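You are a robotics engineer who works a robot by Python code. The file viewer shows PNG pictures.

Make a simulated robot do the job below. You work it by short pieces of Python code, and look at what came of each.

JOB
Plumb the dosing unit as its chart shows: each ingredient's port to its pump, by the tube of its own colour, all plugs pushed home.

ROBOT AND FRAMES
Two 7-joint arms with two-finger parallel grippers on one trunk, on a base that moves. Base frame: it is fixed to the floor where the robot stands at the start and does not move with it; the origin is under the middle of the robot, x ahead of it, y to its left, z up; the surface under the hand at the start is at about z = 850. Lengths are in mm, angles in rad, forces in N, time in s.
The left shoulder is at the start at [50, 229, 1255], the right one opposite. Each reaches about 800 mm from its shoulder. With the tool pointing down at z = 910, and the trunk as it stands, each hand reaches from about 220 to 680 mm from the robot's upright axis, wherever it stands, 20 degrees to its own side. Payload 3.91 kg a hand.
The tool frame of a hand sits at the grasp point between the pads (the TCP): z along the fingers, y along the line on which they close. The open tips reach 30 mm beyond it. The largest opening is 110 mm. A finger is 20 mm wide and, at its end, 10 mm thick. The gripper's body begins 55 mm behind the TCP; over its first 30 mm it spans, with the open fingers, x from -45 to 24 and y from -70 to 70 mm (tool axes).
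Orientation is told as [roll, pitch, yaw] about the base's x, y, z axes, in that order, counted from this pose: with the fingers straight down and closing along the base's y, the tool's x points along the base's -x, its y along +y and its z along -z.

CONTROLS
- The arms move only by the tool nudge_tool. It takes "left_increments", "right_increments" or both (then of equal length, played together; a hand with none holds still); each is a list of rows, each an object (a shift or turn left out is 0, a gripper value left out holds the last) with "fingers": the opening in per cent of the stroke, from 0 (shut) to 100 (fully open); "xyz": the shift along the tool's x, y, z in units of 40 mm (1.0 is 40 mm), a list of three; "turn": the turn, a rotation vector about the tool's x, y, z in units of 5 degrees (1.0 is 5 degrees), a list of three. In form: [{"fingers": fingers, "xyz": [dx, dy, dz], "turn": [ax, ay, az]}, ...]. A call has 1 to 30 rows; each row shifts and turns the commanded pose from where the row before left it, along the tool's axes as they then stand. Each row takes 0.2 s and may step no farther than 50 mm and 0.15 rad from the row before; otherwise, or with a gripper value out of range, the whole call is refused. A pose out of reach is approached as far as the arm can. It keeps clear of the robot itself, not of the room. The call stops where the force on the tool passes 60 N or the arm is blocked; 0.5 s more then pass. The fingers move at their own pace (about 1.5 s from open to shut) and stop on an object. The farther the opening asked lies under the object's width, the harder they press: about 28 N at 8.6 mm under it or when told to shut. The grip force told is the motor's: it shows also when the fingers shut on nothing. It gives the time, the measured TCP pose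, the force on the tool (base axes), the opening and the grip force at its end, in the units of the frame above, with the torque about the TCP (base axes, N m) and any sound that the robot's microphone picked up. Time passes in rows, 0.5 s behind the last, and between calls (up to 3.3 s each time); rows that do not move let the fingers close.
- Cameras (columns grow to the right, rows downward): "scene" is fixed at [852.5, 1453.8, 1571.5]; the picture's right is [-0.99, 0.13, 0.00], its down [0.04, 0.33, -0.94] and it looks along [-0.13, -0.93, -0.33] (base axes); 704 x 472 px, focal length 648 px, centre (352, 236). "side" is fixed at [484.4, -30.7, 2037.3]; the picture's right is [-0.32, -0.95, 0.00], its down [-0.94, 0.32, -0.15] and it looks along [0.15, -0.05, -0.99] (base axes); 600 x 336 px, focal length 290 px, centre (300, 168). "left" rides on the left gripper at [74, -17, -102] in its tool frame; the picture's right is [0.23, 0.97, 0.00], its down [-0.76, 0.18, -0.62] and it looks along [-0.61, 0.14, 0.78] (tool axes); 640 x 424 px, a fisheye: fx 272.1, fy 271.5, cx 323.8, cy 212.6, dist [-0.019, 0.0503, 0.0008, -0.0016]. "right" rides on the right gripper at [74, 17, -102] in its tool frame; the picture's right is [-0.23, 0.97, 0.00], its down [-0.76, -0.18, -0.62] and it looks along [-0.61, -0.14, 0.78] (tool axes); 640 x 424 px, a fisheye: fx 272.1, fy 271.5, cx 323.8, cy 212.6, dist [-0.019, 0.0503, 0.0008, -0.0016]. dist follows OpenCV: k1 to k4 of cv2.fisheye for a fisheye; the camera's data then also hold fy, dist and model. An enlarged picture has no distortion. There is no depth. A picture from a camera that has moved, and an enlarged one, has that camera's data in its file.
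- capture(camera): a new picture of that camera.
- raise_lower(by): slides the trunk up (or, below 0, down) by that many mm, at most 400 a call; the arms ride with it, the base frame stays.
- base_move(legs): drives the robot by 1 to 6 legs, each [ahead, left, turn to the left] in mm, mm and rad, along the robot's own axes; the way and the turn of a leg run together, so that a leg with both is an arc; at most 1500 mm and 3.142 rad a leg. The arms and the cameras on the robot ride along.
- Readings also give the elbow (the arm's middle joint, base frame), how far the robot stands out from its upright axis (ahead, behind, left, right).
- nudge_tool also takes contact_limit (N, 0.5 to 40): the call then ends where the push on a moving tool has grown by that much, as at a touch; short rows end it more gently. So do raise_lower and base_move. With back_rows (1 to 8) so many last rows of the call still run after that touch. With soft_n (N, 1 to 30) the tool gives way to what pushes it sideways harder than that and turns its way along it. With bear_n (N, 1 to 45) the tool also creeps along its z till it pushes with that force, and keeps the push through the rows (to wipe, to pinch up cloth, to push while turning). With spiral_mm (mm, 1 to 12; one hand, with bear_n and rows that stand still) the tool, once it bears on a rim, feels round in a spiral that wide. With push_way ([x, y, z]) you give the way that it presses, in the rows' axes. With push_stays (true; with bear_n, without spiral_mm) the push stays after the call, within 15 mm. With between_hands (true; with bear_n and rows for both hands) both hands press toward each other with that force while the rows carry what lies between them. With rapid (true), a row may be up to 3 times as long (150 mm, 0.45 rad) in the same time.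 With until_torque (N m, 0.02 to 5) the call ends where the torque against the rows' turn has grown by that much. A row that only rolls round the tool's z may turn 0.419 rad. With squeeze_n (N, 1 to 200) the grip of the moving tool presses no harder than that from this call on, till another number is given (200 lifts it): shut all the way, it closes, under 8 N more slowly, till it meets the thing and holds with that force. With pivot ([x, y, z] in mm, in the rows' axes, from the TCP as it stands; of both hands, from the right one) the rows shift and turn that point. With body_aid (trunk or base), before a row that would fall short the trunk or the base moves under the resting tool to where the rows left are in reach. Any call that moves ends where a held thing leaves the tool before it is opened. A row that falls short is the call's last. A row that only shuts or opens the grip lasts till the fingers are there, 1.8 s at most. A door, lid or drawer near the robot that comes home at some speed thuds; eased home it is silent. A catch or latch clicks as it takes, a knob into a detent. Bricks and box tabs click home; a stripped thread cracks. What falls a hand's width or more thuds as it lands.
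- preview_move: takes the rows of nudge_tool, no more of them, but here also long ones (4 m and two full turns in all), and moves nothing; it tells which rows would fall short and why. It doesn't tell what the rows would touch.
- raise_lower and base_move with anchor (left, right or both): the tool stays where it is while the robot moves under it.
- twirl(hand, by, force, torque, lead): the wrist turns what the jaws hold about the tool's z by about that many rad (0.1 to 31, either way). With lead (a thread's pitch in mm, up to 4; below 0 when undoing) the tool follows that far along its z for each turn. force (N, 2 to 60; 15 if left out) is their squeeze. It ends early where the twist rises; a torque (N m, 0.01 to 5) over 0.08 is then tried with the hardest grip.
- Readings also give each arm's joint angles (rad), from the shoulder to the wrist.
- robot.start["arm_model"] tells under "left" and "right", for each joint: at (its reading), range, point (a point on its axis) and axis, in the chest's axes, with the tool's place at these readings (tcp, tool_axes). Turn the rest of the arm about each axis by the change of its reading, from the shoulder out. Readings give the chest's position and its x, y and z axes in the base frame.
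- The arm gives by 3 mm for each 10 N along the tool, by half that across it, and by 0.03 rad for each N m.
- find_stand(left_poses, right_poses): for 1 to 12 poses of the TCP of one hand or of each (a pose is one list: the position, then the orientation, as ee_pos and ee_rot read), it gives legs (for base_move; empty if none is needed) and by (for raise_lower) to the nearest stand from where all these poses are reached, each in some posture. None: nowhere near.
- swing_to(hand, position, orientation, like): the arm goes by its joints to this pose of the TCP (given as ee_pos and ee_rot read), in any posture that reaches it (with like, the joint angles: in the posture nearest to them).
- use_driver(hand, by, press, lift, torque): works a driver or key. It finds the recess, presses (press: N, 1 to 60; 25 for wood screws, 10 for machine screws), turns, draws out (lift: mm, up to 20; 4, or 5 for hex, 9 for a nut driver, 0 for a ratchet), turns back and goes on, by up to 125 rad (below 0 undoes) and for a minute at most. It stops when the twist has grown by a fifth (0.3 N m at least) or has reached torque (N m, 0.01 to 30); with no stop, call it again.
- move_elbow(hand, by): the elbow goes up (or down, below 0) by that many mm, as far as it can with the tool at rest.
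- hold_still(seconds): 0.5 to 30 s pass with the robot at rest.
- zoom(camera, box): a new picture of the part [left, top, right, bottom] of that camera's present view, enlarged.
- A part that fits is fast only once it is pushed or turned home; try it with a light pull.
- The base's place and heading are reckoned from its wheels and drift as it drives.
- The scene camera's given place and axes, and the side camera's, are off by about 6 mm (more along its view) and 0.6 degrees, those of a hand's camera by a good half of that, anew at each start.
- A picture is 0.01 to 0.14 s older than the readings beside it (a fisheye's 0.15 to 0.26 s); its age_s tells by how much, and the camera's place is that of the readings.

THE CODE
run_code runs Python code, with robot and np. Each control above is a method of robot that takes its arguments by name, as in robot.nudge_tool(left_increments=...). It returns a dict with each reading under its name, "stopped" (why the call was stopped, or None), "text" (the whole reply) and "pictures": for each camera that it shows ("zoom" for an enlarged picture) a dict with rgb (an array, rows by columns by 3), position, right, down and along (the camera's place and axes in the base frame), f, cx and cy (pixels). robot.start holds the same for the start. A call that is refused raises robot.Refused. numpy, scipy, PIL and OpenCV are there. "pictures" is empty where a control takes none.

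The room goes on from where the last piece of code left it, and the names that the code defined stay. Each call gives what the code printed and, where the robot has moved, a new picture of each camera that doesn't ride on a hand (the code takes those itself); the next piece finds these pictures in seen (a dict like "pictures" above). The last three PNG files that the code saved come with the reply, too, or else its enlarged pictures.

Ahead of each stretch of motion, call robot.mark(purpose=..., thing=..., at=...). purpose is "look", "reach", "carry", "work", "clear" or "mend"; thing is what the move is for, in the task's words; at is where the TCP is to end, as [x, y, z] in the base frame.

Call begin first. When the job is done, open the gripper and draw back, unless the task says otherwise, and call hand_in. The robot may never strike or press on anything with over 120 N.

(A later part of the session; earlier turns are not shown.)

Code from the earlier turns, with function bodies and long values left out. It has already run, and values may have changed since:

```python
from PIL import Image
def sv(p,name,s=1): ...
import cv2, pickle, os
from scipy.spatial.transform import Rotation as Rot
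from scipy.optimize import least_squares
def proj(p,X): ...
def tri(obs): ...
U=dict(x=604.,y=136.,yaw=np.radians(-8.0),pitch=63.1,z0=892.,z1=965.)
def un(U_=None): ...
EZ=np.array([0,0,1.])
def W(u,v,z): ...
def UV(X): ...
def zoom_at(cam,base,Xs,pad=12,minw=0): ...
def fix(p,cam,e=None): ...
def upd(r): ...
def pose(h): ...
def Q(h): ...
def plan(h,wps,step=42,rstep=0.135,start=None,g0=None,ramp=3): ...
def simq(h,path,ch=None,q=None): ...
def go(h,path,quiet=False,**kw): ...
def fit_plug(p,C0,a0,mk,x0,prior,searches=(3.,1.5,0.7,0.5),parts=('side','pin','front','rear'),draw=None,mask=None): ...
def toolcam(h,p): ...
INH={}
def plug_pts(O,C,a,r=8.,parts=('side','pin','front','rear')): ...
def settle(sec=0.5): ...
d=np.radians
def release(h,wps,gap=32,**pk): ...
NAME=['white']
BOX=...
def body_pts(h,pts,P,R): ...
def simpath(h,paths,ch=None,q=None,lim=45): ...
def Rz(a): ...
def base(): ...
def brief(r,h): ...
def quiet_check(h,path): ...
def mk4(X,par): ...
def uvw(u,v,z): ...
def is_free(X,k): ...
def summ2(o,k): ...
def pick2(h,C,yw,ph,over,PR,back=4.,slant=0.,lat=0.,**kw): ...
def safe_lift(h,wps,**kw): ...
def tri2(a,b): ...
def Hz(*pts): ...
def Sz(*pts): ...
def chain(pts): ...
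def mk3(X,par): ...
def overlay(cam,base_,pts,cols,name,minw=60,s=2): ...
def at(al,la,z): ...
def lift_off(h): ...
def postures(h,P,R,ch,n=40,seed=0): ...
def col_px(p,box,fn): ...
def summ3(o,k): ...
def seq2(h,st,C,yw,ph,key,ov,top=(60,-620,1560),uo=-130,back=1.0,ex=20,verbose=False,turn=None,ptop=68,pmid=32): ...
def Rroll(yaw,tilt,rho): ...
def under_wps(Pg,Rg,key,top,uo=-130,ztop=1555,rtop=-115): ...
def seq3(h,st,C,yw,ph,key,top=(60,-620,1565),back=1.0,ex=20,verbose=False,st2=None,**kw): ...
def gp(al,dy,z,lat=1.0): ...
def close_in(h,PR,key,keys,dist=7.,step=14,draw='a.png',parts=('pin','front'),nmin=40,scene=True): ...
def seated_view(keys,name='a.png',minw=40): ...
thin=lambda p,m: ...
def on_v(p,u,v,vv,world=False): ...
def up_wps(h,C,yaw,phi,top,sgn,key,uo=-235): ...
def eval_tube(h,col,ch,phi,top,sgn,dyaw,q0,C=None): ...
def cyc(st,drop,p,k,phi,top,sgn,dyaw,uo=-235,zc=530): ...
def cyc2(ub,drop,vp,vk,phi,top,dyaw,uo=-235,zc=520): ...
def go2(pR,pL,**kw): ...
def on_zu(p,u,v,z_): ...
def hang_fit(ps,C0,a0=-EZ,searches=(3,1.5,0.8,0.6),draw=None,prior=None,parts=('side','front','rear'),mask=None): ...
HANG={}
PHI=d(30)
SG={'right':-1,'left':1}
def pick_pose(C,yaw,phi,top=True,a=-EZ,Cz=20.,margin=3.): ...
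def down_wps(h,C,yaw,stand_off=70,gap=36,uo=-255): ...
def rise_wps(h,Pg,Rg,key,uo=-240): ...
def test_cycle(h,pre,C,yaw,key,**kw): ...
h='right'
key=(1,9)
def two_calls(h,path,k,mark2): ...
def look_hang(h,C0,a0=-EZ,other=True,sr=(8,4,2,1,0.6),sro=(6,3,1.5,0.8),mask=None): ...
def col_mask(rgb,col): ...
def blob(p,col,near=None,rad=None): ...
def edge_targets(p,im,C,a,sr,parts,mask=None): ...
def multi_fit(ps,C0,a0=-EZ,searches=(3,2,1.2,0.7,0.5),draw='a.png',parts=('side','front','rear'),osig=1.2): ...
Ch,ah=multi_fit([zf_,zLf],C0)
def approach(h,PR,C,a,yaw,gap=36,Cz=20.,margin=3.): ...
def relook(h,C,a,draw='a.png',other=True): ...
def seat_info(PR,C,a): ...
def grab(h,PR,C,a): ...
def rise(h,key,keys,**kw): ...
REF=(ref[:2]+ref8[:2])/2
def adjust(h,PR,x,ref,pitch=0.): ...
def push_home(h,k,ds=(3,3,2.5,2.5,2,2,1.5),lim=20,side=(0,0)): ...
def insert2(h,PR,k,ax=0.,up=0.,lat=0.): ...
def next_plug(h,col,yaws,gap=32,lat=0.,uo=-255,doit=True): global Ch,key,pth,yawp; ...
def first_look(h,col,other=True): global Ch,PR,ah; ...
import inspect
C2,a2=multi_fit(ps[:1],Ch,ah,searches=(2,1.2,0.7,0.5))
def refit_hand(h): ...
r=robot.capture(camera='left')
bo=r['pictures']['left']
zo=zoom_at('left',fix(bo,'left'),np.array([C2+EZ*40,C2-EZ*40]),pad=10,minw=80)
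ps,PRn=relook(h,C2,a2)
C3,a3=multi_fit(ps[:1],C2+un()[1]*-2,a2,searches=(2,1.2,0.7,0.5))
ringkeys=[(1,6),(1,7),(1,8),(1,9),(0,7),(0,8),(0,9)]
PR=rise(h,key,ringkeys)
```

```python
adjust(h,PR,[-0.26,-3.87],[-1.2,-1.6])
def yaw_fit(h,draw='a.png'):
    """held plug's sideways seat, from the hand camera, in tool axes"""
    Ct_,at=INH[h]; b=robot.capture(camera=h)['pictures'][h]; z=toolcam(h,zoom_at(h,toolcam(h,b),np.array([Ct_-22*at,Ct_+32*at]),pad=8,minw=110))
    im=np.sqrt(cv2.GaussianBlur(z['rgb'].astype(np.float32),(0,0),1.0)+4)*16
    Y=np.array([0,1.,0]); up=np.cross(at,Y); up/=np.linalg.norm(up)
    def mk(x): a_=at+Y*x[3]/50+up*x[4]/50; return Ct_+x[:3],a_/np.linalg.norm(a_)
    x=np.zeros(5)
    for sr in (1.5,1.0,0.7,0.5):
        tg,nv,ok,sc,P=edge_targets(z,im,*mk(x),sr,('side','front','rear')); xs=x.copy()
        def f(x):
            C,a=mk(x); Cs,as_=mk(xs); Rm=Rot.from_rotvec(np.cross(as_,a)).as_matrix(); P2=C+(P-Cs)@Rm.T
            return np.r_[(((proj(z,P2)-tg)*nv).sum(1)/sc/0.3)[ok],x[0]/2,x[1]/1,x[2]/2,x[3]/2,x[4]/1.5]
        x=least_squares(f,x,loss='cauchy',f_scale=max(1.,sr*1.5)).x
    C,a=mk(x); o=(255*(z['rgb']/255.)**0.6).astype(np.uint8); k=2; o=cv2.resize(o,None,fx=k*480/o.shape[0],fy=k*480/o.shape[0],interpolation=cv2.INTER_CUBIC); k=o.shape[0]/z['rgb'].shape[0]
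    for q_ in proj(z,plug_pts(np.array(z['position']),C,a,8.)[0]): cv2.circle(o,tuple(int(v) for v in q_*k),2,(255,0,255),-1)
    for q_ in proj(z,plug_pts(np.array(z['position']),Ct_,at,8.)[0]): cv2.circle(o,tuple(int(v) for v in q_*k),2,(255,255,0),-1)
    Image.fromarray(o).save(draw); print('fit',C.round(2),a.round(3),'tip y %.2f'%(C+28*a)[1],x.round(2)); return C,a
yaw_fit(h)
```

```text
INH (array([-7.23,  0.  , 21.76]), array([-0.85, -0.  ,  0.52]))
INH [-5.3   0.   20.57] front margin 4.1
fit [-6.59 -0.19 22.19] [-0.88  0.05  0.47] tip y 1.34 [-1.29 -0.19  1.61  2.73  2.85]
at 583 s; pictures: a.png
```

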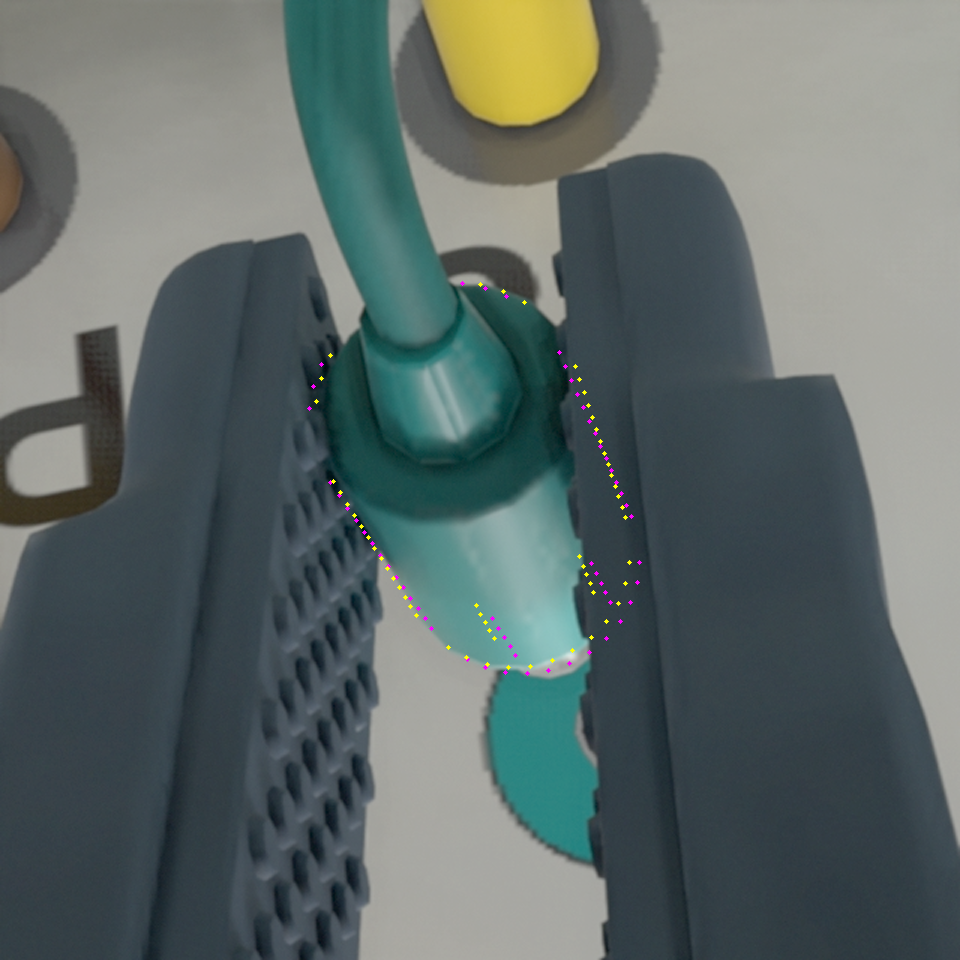

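```python
PR=close_in(h,PR,key,ringkeys)
```

```text
t 584.5 stop None pos [487.1, -290.8, 978.1] rot [0.0, -0.553, -0.142] F [-0.2, -0.3, -0.5] gap 14.4 
  q [2.026, 0.311, -1.539, 1.346, -1.658, 1.55, -2.112] elbow [208.6, -499.9, 1055.0] chest z 924.1
right (1, 6) [-0.  0.] n71; (1, 7) [ 0. -0.] n72; (1, 8) [ 0.1 -0.1] n26 REJ; (1, 9) [ 0. -0.] n46; (0, 7) [0. 0.] n59; (0, 8) [-0.1 -0.1] n39 REJ; (0, 9) [0.  0.1] n57
  U x,y,yaw 603.0 139.7 -0.1451 z0 891.8 e [ 0.32  0.18  0.56 -0.43  0.29 -0.12]
tip-socket (in,left,up) [-8.21 -0.19 -0.69] axis yaw,pitch deg [0.27 0.13]
tip-socket (in,left,up) [-9.27 -0.38 -1.59] axis yaw,pitch deg [0.18 0.23]
  clearance {'finger-unit': 28}
scene fit up,axial [-1.07 -1.46] pitch deg -0.0 12 16
at 585 s; pictures: scene, side, a.png, b.png
```

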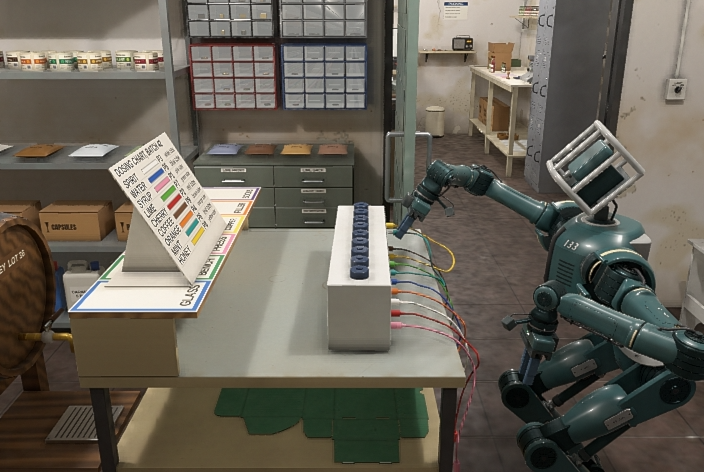

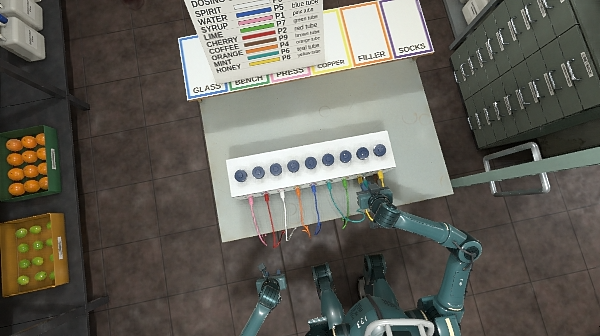

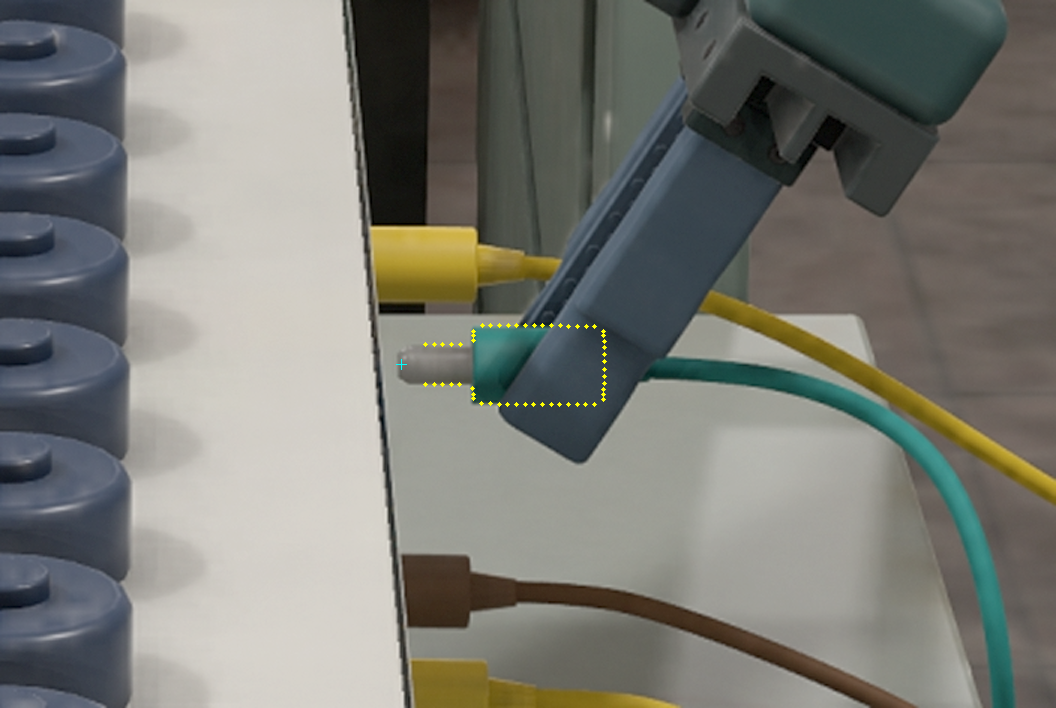

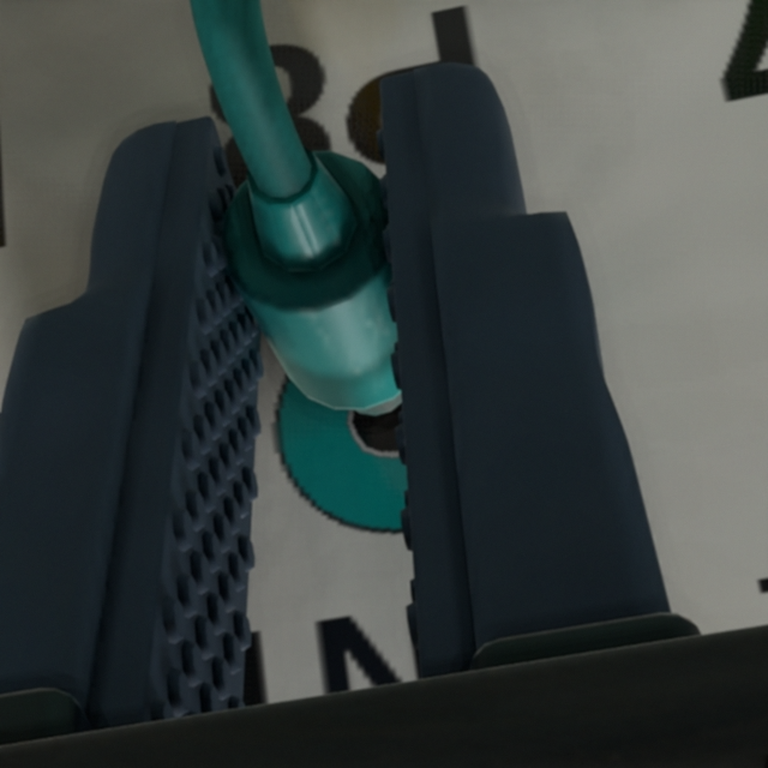

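```python
ok=insert2(h,PR,key,lat=-0.1); print(ok); seated_view([(1,8),(1,9)],'c.png')
```

```text
feel: stop False F [-3.74  0.67  1.3 ] depth 7.7
tip-socket (in,left,up) [6.45 0.82 0.14] axis yaw,pitch deg [-0.02 -0.4 ]
  push F [-18.4   -2.69  -2.  ] stop False ['heard: snap']
tip-socket (in,left,up) [14.13 -0.01 -0.34] axis yaw,pitch deg [-0.34 -1.03]
  pull F [ 2.45 -0.15  0.5 ] []
tip-socket (in,left,up) [14.07  0.04 -0.45] axis yaw,pitch deg [-0.28 -0.12]
True
at 589 s; pictures: scene, side, c.png
```

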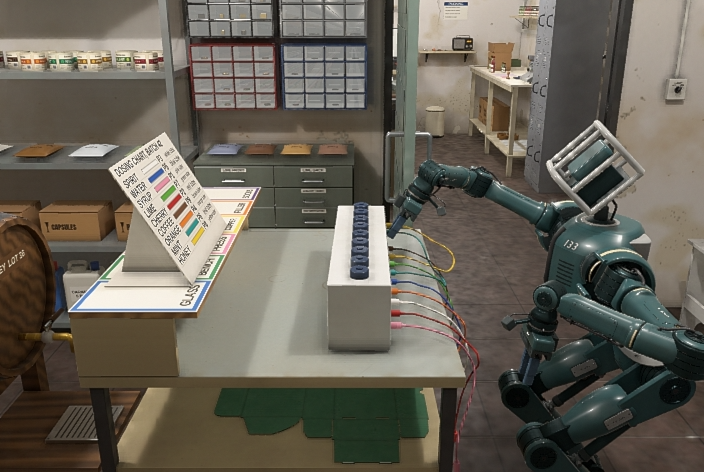

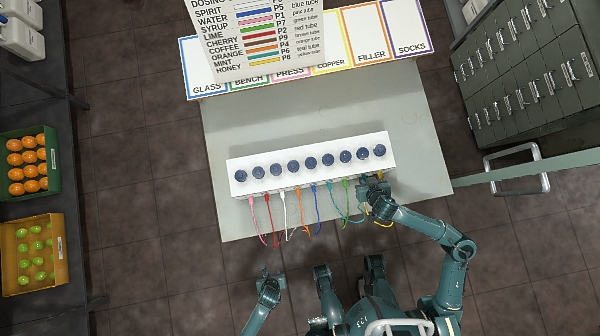

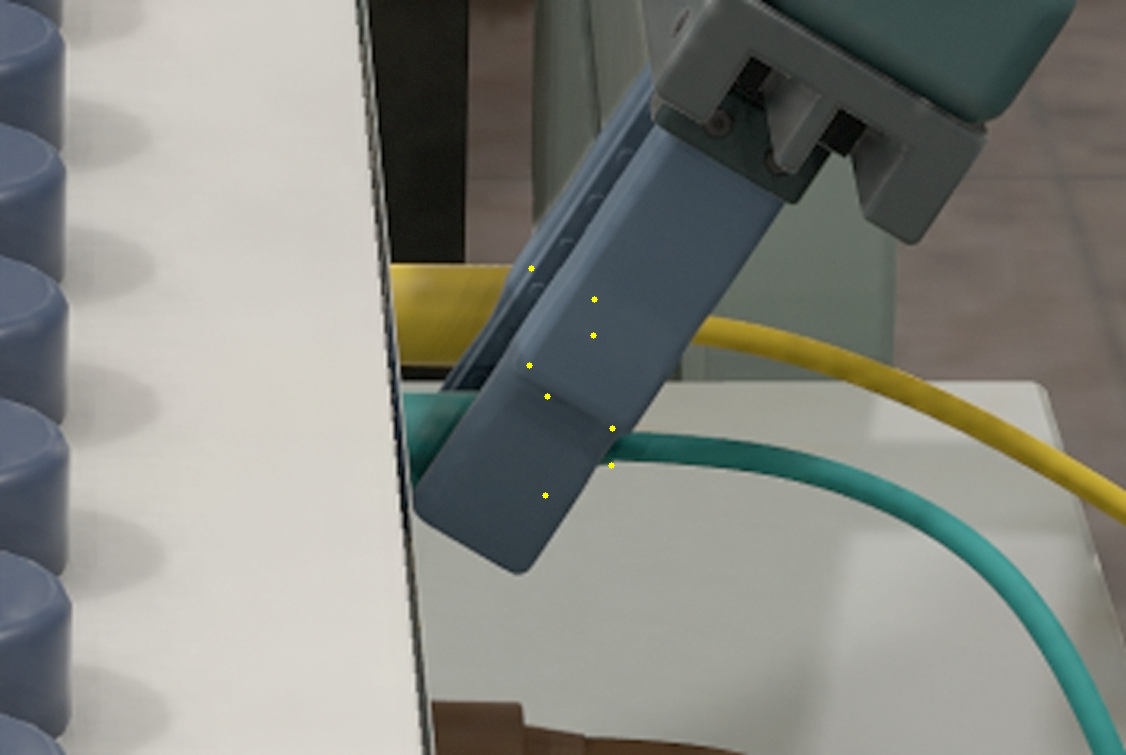

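```python
PL,RL=pose('left'); b0,a0_=base(); Rb=Rz(a0_); M=np.diag([1,-1.,1])
print('left rel',Rb.T@(PL-b0)); print((Rb.T@RL).round(2)); print(Q('left'),Q('right'))
PARK={'left':(Rb.T@(PL-b0),Rb.T@RL)}; PARK['right']=(M@PARK['left'][0],M@PARK['left'][1]@M)
def park_pose(h):
    b0,a0_=base(); Rb=Rz(a0_); return b0+Rb@PARK[h][0],Rb@PARK[h][1]
print(UV(park_pose('right')[0]))
```

```text
left rel [293.35 361.54 772.2 ]
[[ 0.98 -0.01  0.17]
 [-0.01 -1.   -0.01]
 [ 0.17  0.   -0.98]]
[ 1.94  1.75 -1.76  2.43 -1.58  1.6   0.68] [ 2.01  0.26 -1.55  1.22 -1.67  1.54 -2.18]
[-328.95 -745.43  772.2 ]
at 589 s; pictures: none, as the robot has not moved
```

```python
def park_wps(h,gap=32):
    P,R=pose(h); u1,v1,z1=UV(P); Pp,Rp=park_pose(h); u0,v0,z0=UV(Pp); y0=U['yaw']; sg=SG[h]
    return [(W(-140,v1+0.08*(v0-v1),max(z1+45,1000)),Rroll(y0,d(30),sg*d(165)),gap),(W(-255,v1+0.45*(v0-v1),950),Rroll(y0,d(25),sg*d(100)),gap),(W(u0+12,v1+0.85*(v0-v1),830),Rroll(y0,d(15),sg*d(30)),gap),(Pp,Rp,gap)]
pthR=release('right',park_wps('right'),gap=32,step=44)
simpath('right',[('park',pthR)],lim=80); print(quiet_check('right',pthR))
def from_park_wps(h,C,yaw,stand_off=50,gap=32,uo=-265):
    P,R=pose(h); u1,v1,z1=UV(P); Pg,Rg,_=pick_pose(C,yaw,PHI); hh=np.array([np.cos(yaw),np.sin(yaw),0]); Pp=Pg-hh*stand_off; u0,v0,z0=UV(Pp); y0=U['yaw']; dy=yaw-y0
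    return [(W(uo-10,v1+0.6*(v0-v1),z1+0.2*(z0-z1)),Rroll(y0+0.6*dy,d(40),0),gap),(Pp-hh*15+EZ*70,Rroll(yaw,np.pi/2-PHI-d(3),0),gap),(Pp,Rg,gap)]
Cb_=W(*HANG['brown'])
for dy in (0,-0.1,-0.2,-0.3):
    pthL=plan('left',from_park_wps('left',Cb_,U['yaw']+dy),step=44); print(dy,test_cycle('left',pthL,Cb_,U['yaw']+dy,(1,6)))
    simpath('left',[('to brown',pthL)],lim=60)
```

```text
park 29 maxerr 0.0 end q [ 1.35  1.75 -1.21  2.43 -1.55  1.49  0.69] margin [0.61 0.66 0.91 0.04 1.25 0.3  0.82] end elbow [-128. -686.  939.] 
    near: {'finger-unit': 4, 'box-unit': 45, 'body-unit': 46, 'wrist-unit': 63, 'box-caps': 67, 'finger-caps': 68}
(True, 'every row is in reach')
0 (False, 9, 21, 'left hand would fall short: row 2, 3, 4, 5, 6, 7, 8, 9, 10, 11, 12 (row 2: joint 4 at its end (1 is at the shoulder); short by 43.0 mm and 0.07 rad; another posture of th')
to brown 17 maxerr 37.2 end q [ 1.13 -0.37 -2.3   1.32 -2.83  1.54  2.27] margin [1.17 0.03 0.27 0.04 0.03 0.34 0.7 ] end elbow [245. -93. 790.] 
    near: {}
-0.1 (False, 9, 20, 'left hand would fall short: row 2, 3, 4, 5, 6, 7, 8, 9, 10, 11, 12 (row 2: joint 4 at its end (1 is at the shoulder); short by 41.0 mm and 0.07 rad; another posture of th')
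to brown 17 maxerr 38.0 end q [ 1.2  -0.35 -2.36  1.4  -2.83  1.47  2.31] margin [1.18 0.05 0.2  0.06 0.03 0.39 0.7 ] end elbow [257. -90. 807.] 
    near: {}
-0.2 (False, 9, 20, 'left hand would fall short: row 2, 3, 4, 5, 6, 7, 8, 9, 10, 11, 12 (row 2: joint 4 at its end (1 is at the shoulder); short by 40.0 mm and 0.07 rad; another posture of th')
to brown 17 maxerr 38.6 end q [ 1.28 -0.36 -2.44  1.47 -2.83  1.4   2.36] margin [1.19 0.04 0.12 0.06 0.03 0.42 0.64] end elbow [265. -91. 827.] 
    near: {'finger-shelves': 57}
-0.3 (False, 8, 23, 'left hand would fall short: row 2, 3, 4, 5, 6, 7, 8, 9, 10, 11, 12, 13, 14 (row 2: joint 4 at its end (1 is at the shoulder); short by 88.0 mm and 0.157 rad; another post')
to brown 16 maxerr 39.3 end q [ 1.34 -0.33 -2.42  1.54 -2.82  1.34  2.31] margin [1.2  0.07 0.14 0.06 0.04 0.46 0.62] end elbow [275. -84. 842.] 
    near: {'finger-shelves': 54}
at 589 s; pictures: scene, side
```

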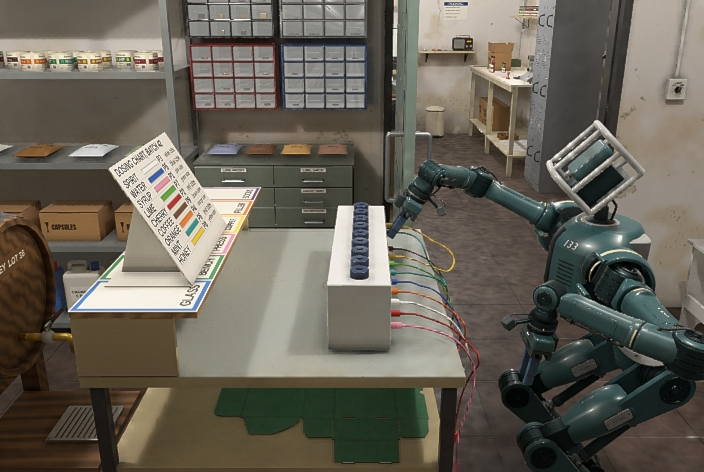

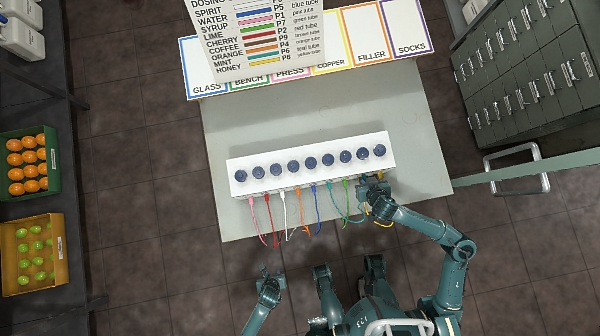

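```python
robot.mark(purpose='clear',thing='teal plug in its port',at=[float(v) for v in pthR[-1][0]])
r=go('right',pthR); print([l for l in r['text'].split('\n') if 'heard' in l]); 
seated_view([(1,8),(1,9),(0,6)],'c.png')
b=robot.capture(camera='right')['pictures']['right']; sv(b,'b.png',1.3)
```

```text
t 595.6 stop None pos [169.7, -550.1, 772.1] rot [-0.007, 0.176, 3.002] F [-0.9, 0.0, -0.8] gap 32.0 
  q [1.892, 1.737, -1.698, 2.431, -1.567, 1.595, 0.689] elbow [-124.2, -685.3, 908.5] chest z 920.8
  err [-0.04  0.19 -0.1 ] [ 1.7 -2.3 -0.8]
[]
at 596 s; pictures: scene, side, c.png, b.png
```

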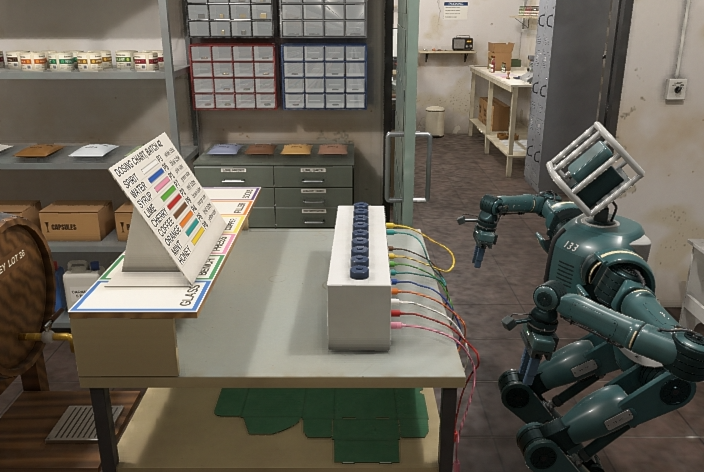

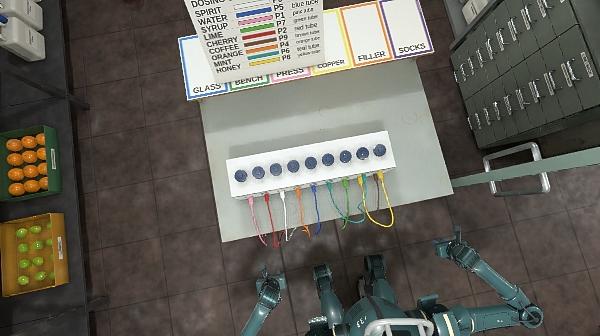

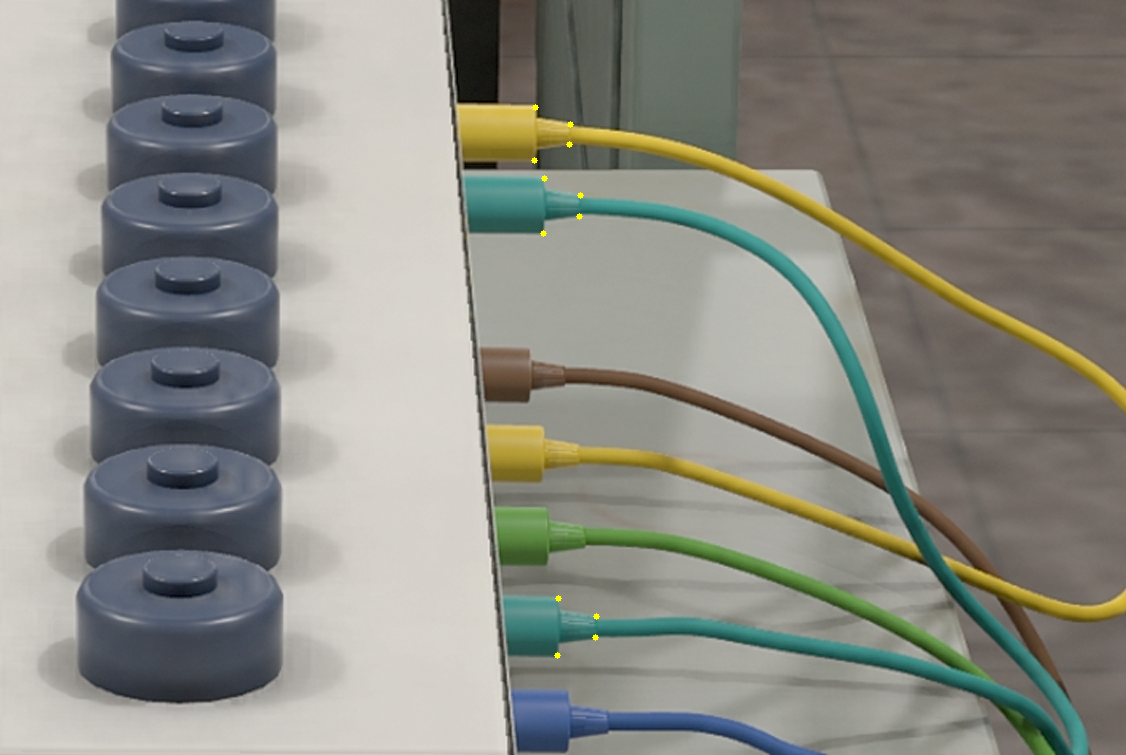

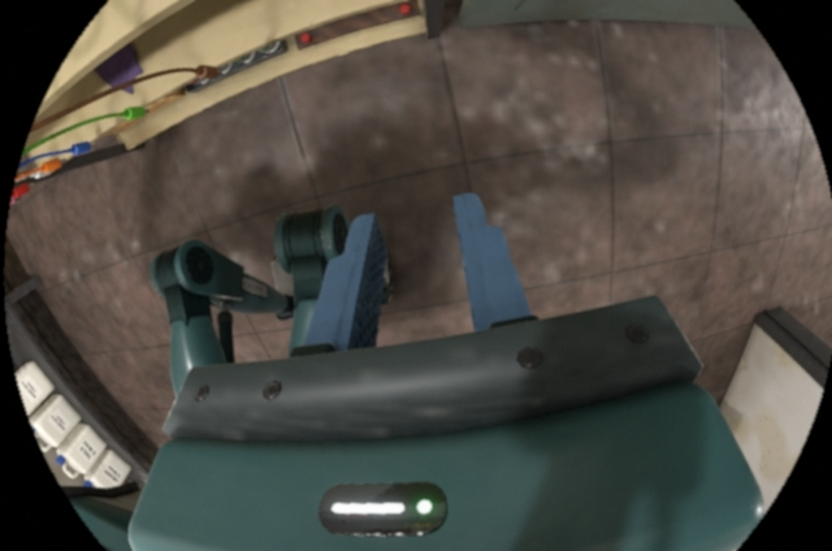

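```python
def tri_hang(col,rad=90):
    C0=W(*HANG[col]); o=[]; ims=[]
    for c in('left','right'):
        b=robot.capture(camera=c)['pictures'][c]; z=fix(zoom_at(c,fix(b,c),np.array([C0+EZ*50,C0-EZ*50]),pad=10,minw=70),c); bb=blob(z,col,proj(z,C0)[0],rad*2); o.append((z,bb[0],bb[1]))
        im=z['rgb'].astype(np.uint8).copy(); cv2.circle(im,(int(bb[0]),int(bb[1])),5,(255,0,255),1); ims.append(cv2.resize(im,(480,int(480*im.shape[0]/im.shape[1]))))
    C1,e=tri(o); print(col,UV(C1).round(1),e); H=max(i.shape[0] for i in ims); return C1,np.hstack([np.pad(i,((0,H-i.shape[0]),(0,0),(0,0))) for i in ims])
Cb_,i1=tri_hang('brown'); Cg_,i2=tri_hang('green'); Image.fromarray(np.vstack([i1,i2])).save('a.png')
def from_park_wps(h,C,yaw,stand_off=50,gap=32,uo=-262,z1_=730,t1=22,f1=0.45):
    P,R=pose(h); u1,v1,z1=UV(P); Pg,Rg,_=pick_pose(C,yaw,PHI); hh=np.array([np.cos(yaw),np.sin(yaw),0]); Pp=Pg-hh*stand_off; u0,v0,z0=UV(Pp); y0=U['yaw']; dy=yaw-y0
    return [(W(uo-25,v1+0.15*(v0-v1),z1-20),Rroll(y0,d(10),0),gap),(W(uo,v1+f1*(v0-v1),z1_),Rroll(y0+0.4*dy,d(t1),0),gap),(W(uo,v1+0.85*(v0-v1),z0+100),Rroll(y0+0.85*dy,d(48),0),gap),(Pp,Rg,gap)]
for dy in (0,-0.15):
  for z1_,t1 in((700,18),(660,25)):
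    pthL=plan('left',from_park_wps('left',Cb_,U['yaw']+dy,z1_=z1_,t1=t1),step=44); print(dy,z1_,test_cycle('left',pthL,Cb_,U['yaw']+dy,(1,6)))
    simpath('left',[('to brown',pthL)],lim=60)
```

```text
brown [-162.6 -520.1  509.9] [2.1, 2.1]
green [-164.9 -395.   513.9] [3.0, 3.0]
0 700 (True, 8, 20, 'every row is in reach')
to brown 16 maxerr 8.5 end q [ 1.17 -0.34 -2.26  1.38 -2.82  1.55  2.25] margin [1.19 0.06 0.3  0.09 0.05 0.34 0.71] end elbow [254. -88. 796.] 
    near: {'cam-table': 47}
0 660 (True, 8, 20, 'every row is in reach')
to brown 16 maxerr 8.3 end q [ 1.17 -0.35 -2.26  1.38 -2.81  1.55  2.25] margin [1.19 0.06 0.3  0.06 0.05 0.34 0.72] end elbow [254. -88. 796.] 
    near: {'cam-table': 55, 'elbow-table': 57}
-0.15 700 (True, 8, 19, 'every row is in reach')
to brown 16 maxerr 0.1 end q [ 1.26 -0.36 -2.39  1.46 -2.83  1.46  2.33] margin [1.19 0.04 0.17 0.09 0.03 0.4  0.67] end elbow [262. -92. 819.] 
    near: {'cam-table': 46, 'elbow-table': 57, 'finger-shelves': 57}
-0.15 660 (True, 8, 19, 'every row is in reach')
to brown 16 maxerr 0.1 end q [ 1.26 -0.36 -2.39  1.46 -2.83  1.46  2.33] margin [1.19 0.04 0.17 0.06 0.03 0.4  0.67] end elbow [262. -92. 818.] 
    near: {'cam-table': 55, 'elbow-table': 56, 'finger-shelves': 57}
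at 596 s; pictures: scene, side, a.png
```

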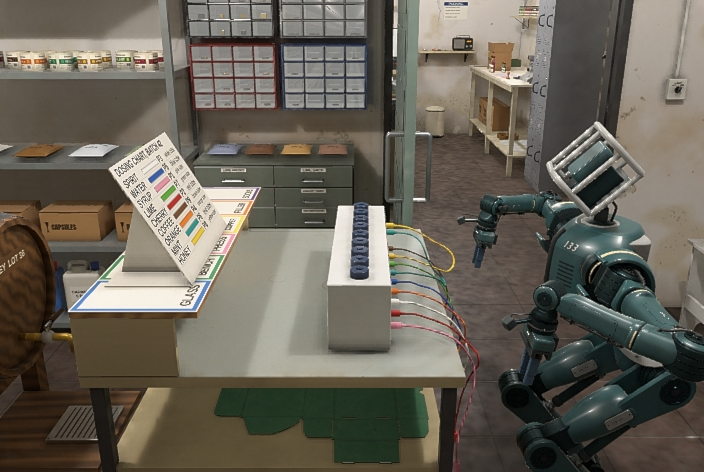

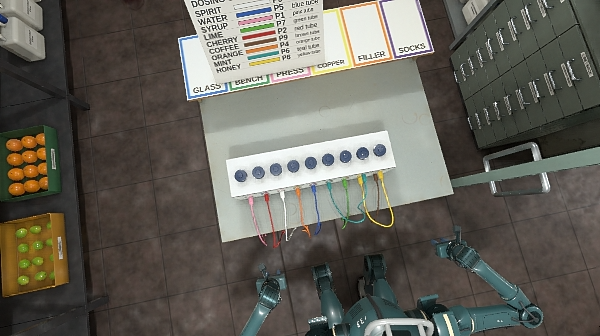

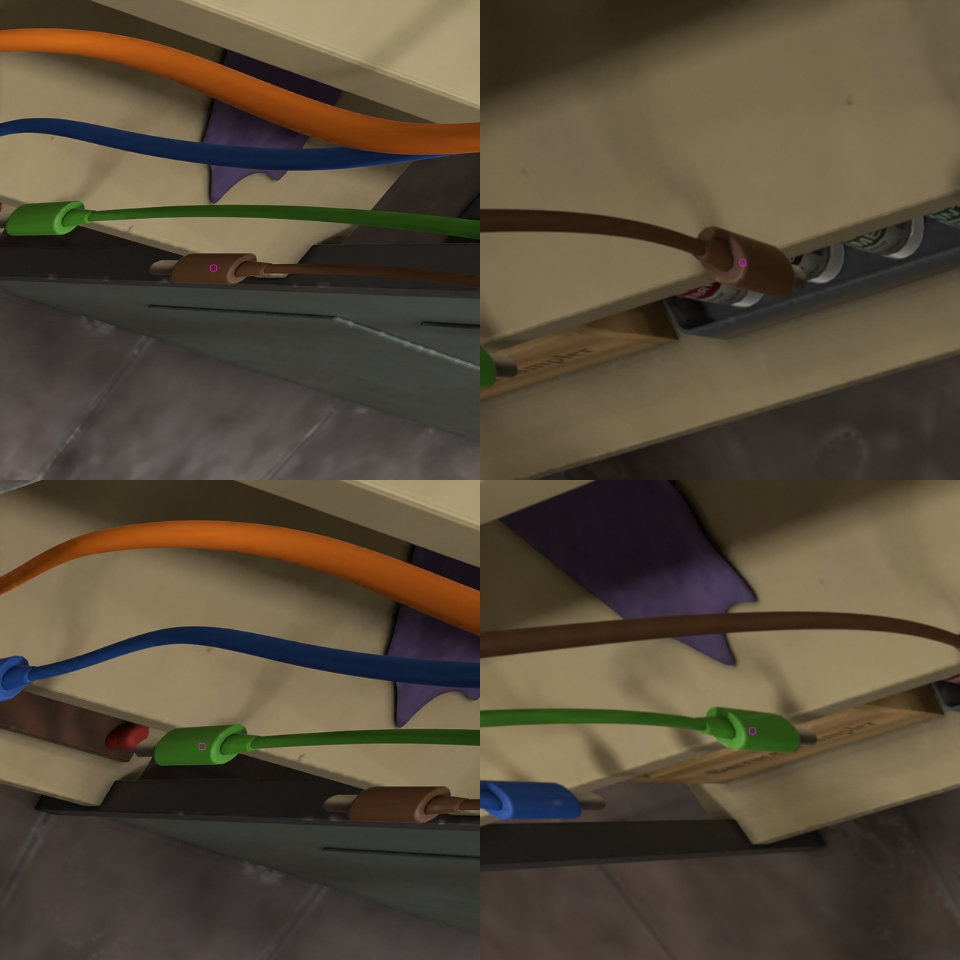

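```python
HANG['brown']=(-163,-520,508); HANG['green']=(-166,-395,513)
print(BOX)
def front_u(h,path,zlim=(600,930),q=None):
    o=simq(h,path,None,q); best={}
    for x,p_ in zip(o,path):
        for X,r_,nm in body_pts(h,x[3],p_[0],p_[1]):
            u,v,z=UV(X)
            if zlim[0]<z<zlim[1] and -560<v<50 and u+r_>best.get(nm,(-1e9,))[0]: best[nm]=(round(u+r_),round(v),round(z))
    return best
def from_park_wps(h,C,yaw,stand_off=50,gap=32,ua=-310,ub=-290,uc=-265,z1_=680,t1=18,f1=0.45):
    P,R=pose(h); u1,v1,z1=UV(P); Pg,Rg,_=pick_pose(C,yaw,PHI); hh=np.array([np.cos(yaw),np.sin(yaw),0]); Pp=Pg-hh*stand_off; u0,v0,z0=UV(Pp); y0=U['yaw']; dy=yaw-y0
    return [(W(ua,v1+0.15*(v0-v1),z1-20),Rroll(y0,d(7),0),gap),(W(ub,v1+f1*(v0-v1),z1_),Rroll(y0+0.4*dy,d(t1),0),gap),(W(uc,v1+0.85*(v0-v1),z0+90),Rroll(y0+0.85*dy,d(48),0),gap),(Pp,Rg,gap)]
for dy in (-0.05,):
  for ua,ub,z1_,t1 in((-310,-290,680,18),(-315,-300,660,18),(-305,-285,650,22),(-300,-275,640,26)):
    pthL=plan('left',from_park_wps('left',Cb_,U['yaw']+dy,ua=ua,ub=ub,z1_=z1_,t1=t1),step=44); print(dy,z1_,test_cycle('left',pthL,Cb_,U['yaw']+dy,(1,6)),quiet_check('left',pthL)[0])
    print(front_u('left',pthL))
```

```text
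{'unit': ((0, 138), (-551, 45), (850, 1011)), 'caps': ((45, 92), (-528, 23), (1011, 1034)), 'table': ((-153, 700), (-818, 147), (820, 850)), 'shelves': ((-135, 700), (-800, 130), (0, 820)), 'board': ((397, 700), (-820, 170), (960, 1000)), 'chart': ((440, 700), (-380, 110), (1000, 1350)), 'door': ((-128, -75), (-1700, -875), (0, 2100)), 'handle': ((-185, -15), (-975, -925), (900, 1175))}
-0.05 680 (True, 8, 19, 'every row is in reach') True
{'upper': (-212, -155, 886), 'wrist': (-277, -136, 923), 'body': (-273, -437, 606), 'box': (-337, -419, 619), 'cam': (-223, -81, 872), 'finger': (-235, -417, 601), 'fore': (-220, -155, 886), 'elbow': (-204, -155, 886)}
-0.05 660 (True, 8, 19, 'every row is in reach') True
{'upper': (-213, -153, 880), 'wrist': (-282, -136, 918), 'body': (-272, -438, 607), 'box': (-338, -419, 620), 'cam': (-228, -82, 871), 'finger': (-235, -417, 601), 'fore': (-221, -153, 880), 'elbow': (-205, -153, 880)}
-0.05 650 (True, 8, 19, 'every row is in reach') True
{'upper': (-214, -149, 875), 'wrist': (-280, -100, 855), 'body': (-273, -438, 607), 'box': (-338, -418, 620), 'cam': (-218, -81, 872), 'finger': (-235, -416, 601), 'fore': (-222, -149, 875), 'elbow': (-206, -149, 875)}
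-0.05 640 (True, 8, 19, 'every row is in reach') True
{'upper': (-214, -146, 871), 'wrist': (-275, -99, 856), 'body': (-273, -439, 608), 'box': (-338, -417, 620), 'cam': (-213, -80, 872), 'finger': (-235, -415, 602), 'fore': (-222, -146, 871), 'elbow': (-206, -146, 871)}
at 596 s; pictures: scene, side
```

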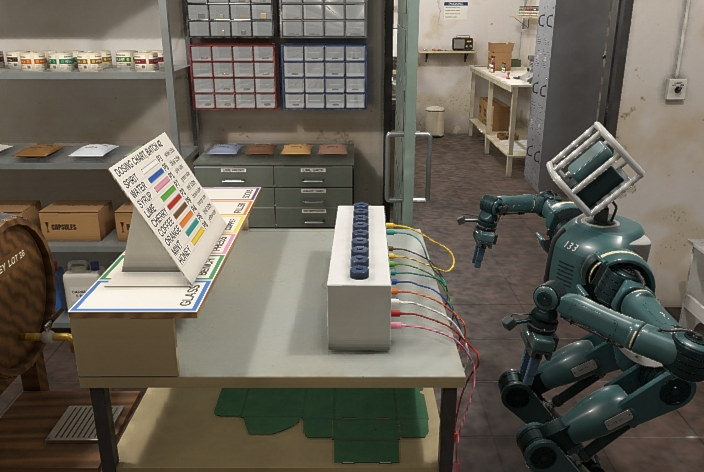

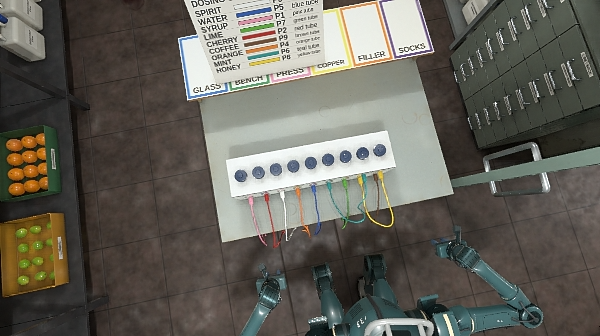

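```python
h='left'; NAME[0]='brown'; key=(1,6); Ch=W(*HANG['brown']); yawp=U['yaw']-0.05
pthL=plan('left',from_park_wps('left',Ch,yawp,ua=-315,ub=-300,z1_=660,t1=18),step=44)
robot.mark(purpose='reach',thing='brown tube, free plug',at=[float(v) for v in pick_pose(Ch,yawp,PHI)[0]])
r=go(h,pthL)
if not r['stopped']:
    settle(); first_look(h,'brown')
```

```text
t 599.3 stop None pos [300.3, -338.9, 521.4] rot [0.005, 1.051, 2.952] F [-0.4, 0.0, -0.3] gap 31.6 
  q [1.14, -0.353, -2.292, 1.358, -2.871, 1.534, 2.253] elbow [250.7, -89.9, 791.3] chest z 923.1
  err [-2.28 -0.31 -0.26] [-3.2 -3.3  1.2]
tri [-163.3 -518.4  509.6] [0.1, 0.1] blobs 71 29
hang [-164.  -518.3  506. ] axis(u,v) [-1.4  2. ] other off [ 4.1  5.  -7.2]
at 600 s; pictures: scene, side, b.png, a.png
```

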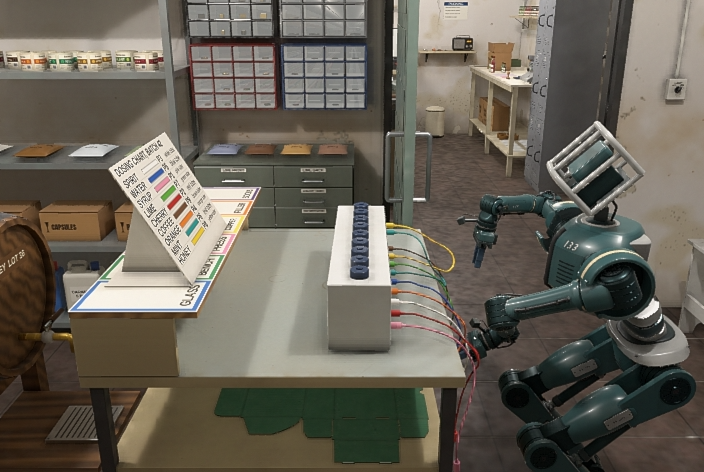

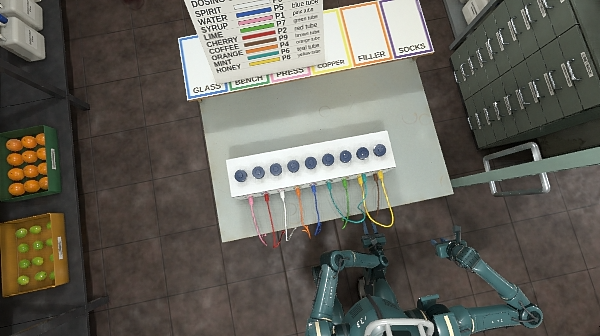

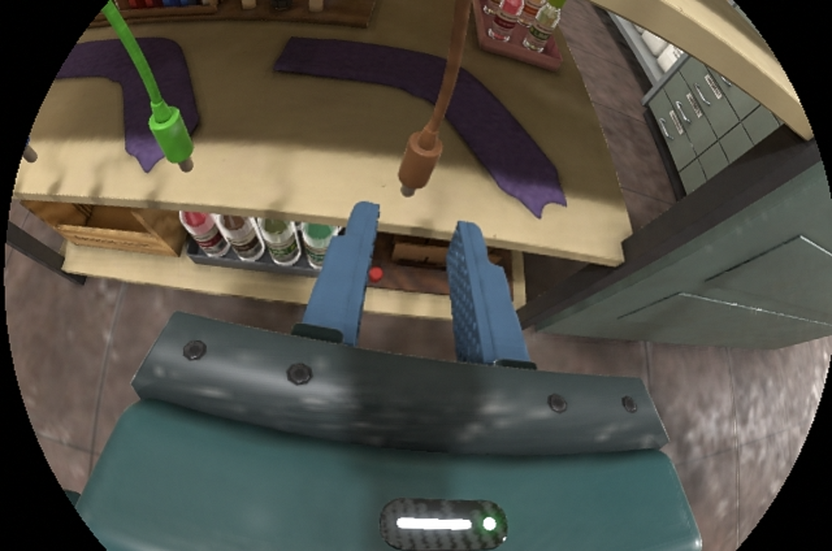

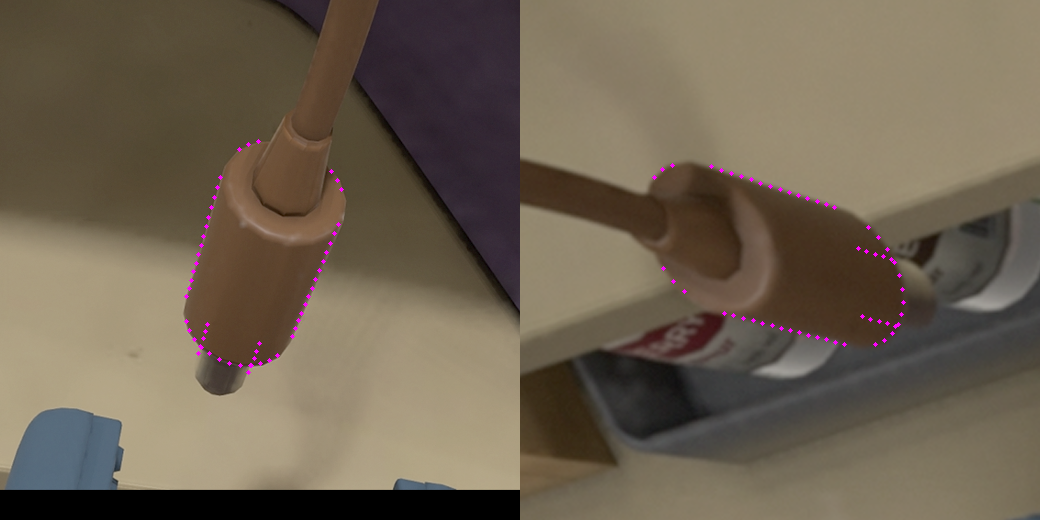

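```python
res=approach(h,PR,Ch,ah,yawp,margin=4.5)
if res is not None:
    ps,PR=relook(h,Ch,ah); C2,a2=multi_fit(ps[:1],Ch,ah,searches=(2,1.2,0.7,0.5)); seat_info(PR,C2,a2)
    b=robot.capture(camera=h)['pictures'][h]; sv(b,'b.png',1.3)
```

```text
preview 5 rows: every row is in reach
 t 600.9 stop None pos [352.5, -346.0, 519.5] rot [0.004, 1.047, 2.95] F [-0.4, 0.6, -0.3] gap 31.6 
  q [1.176, -0.339, -2.288, 1.236, -2.848, 1.382, 2.213] elbow [257.8, -84.1, 799.2] chest z 923.3
hang [-165.3 -519.1  507.6] axis(u,v) [-1.5  2.7] other off []
in tool [-6.  -0.2 17.6] [-0.88 -0.05  0.47] front margin 3.6
at 601 s; pictures: scene, side, a.png, b.png
```

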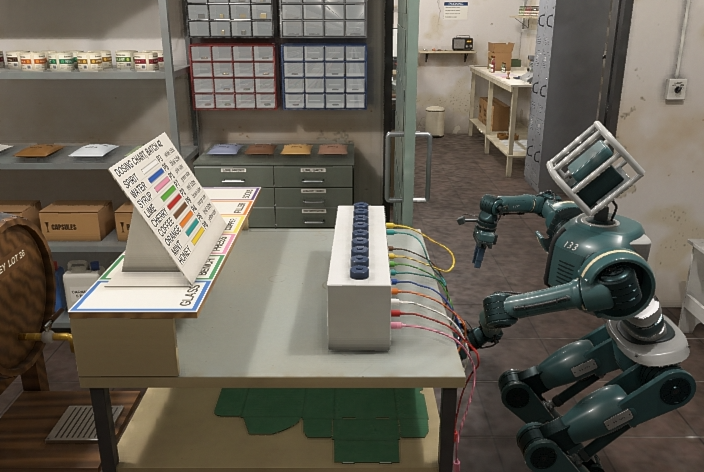

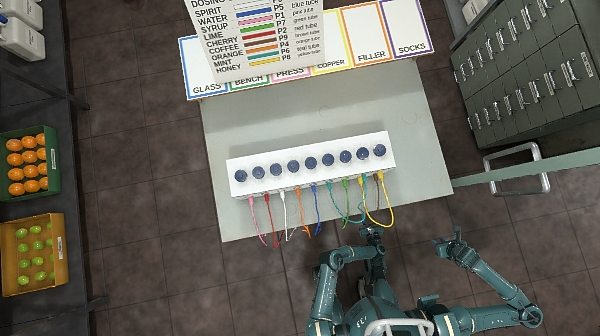

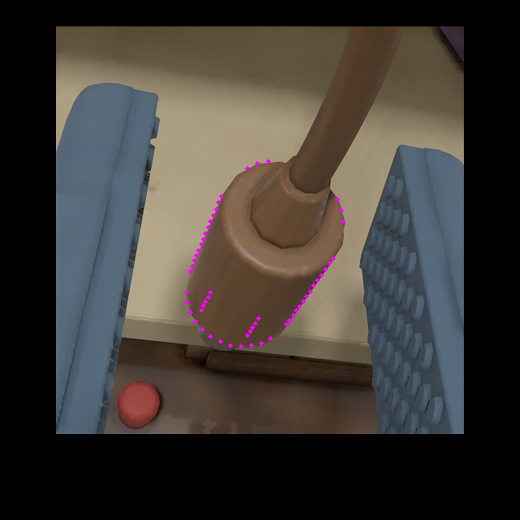

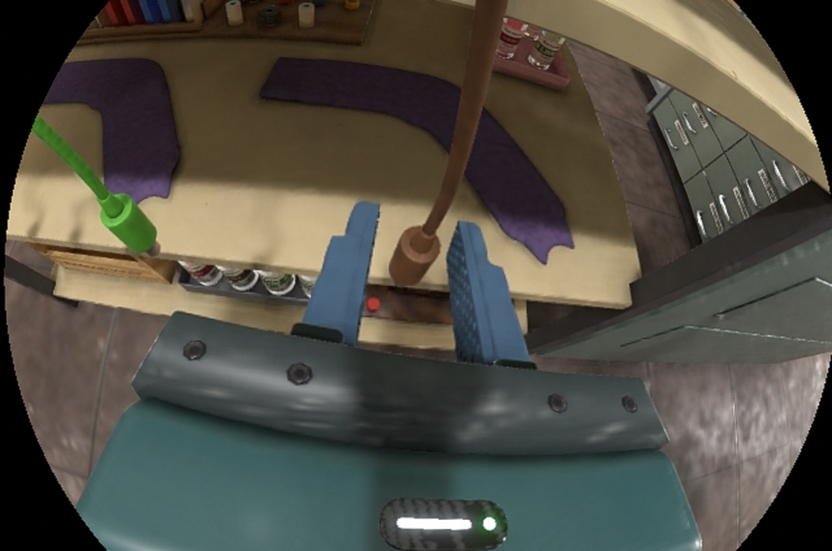

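```python
def grab2(h,PR,C,a,want=5.2):
    Ct_,at,m=seat_info(PR,C,a); dz=float(np.clip(want-m,-3,3)); dz=dz if abs(dz)>0.9 else 0.
    P,R=pose(h); sh=-a*dz; rows=[dict(xyz=[float(x) for x in R.T@sh/40])] if dz else []
    rows+=[dict(fingers=0),dict(fingers=0),dict(fingers=0)]
    r=upd(robot.nudge_tool(**{h+'_increments':rows})); brief(r,h)
    Ct_=Ct_+at*dz; Ct_[1]=0; at[1]=0; at/=np.linalg.norm(at); INH[h]=(Ct_,at); print('INH',INH[h],'shift',dz)
    b=robot.capture(camera=h)['pictures'][h]; z=toolcam(h,zoom_at(h,toolcam(h,b),np.array([Ct_-22*at,Ct_+32*at]),pad=8,minw=110))
    o=(255*(z['rgb']/255.)**0.7).astype(np.uint8); k=700/o.shape[0]; o=cv2.resize(o,None,fx=k,fy=k,interpolation=cv2.INTER_CUBIC)
    for q_ in proj(z,plug_pts(np.array(z['position']),Ct_,at,8.)[0]): cv2.circle(o,tuple(int(v) for v in q_*k),2,(255,255,0),-1)
    Image.fromarray(o).save('a.png'); return r[h+'_finger_gap']
g=grab2(h,PR,C2,a2); print(g)
Pn,Rn=pose(h); w=rise_wps(h,Pn,Rn,key); path=plan(h,w,step=38,rstep=0.13,ramp=3); simpath(h,[('rise',path)],lim=50); print(front_u(h,path)); print(quiet_check(h,path))
```

```text
in tool [-6.  -0.2 17.6] [-0.88 -0.05  0.47] front margin 3.6
 t 602.7 stop None pos [353.2, -346.6, 522.2] rot [0.004, 1.047, 2.948] F [0.0, -0.7, -0.4] gap 14.5 
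  q [1.178, -0.337, -2.286, 1.241, -2.847, 1.384, 2.211] elbow [254.9, -87.8, 800.0] chest z 923.3
INH (array([-7.38,  0.  , 18.38]), array([-0.88,  0.  ,  0.47])) shift 1.5980654191406378
14.5
rise 28 maxerr 0.0 end q [ 2.16  0.37 -1.68  1.45 -1.47  1.51 -2.07] margin [0.63 0.07 0.3  0.51 0.03 0.43 0.82] end elbow [ 274.  125. 1086.] 
    near: {'finger-shelves': 15}
{'upper': (-228, -260, 910), 'fore': (-236, -260, 910), 'wrist': (-246, -513, 611), 'elbow': (-220, -260, 910), 'body': (-226, -460, 606), 'cam': (-216, -497, 660), 'box': (-274, -407, 929), 'finger': (-186, -495, 619)}
(True, 'every row is in reach')
at 603 s; pictures: scene, side, a.png
```

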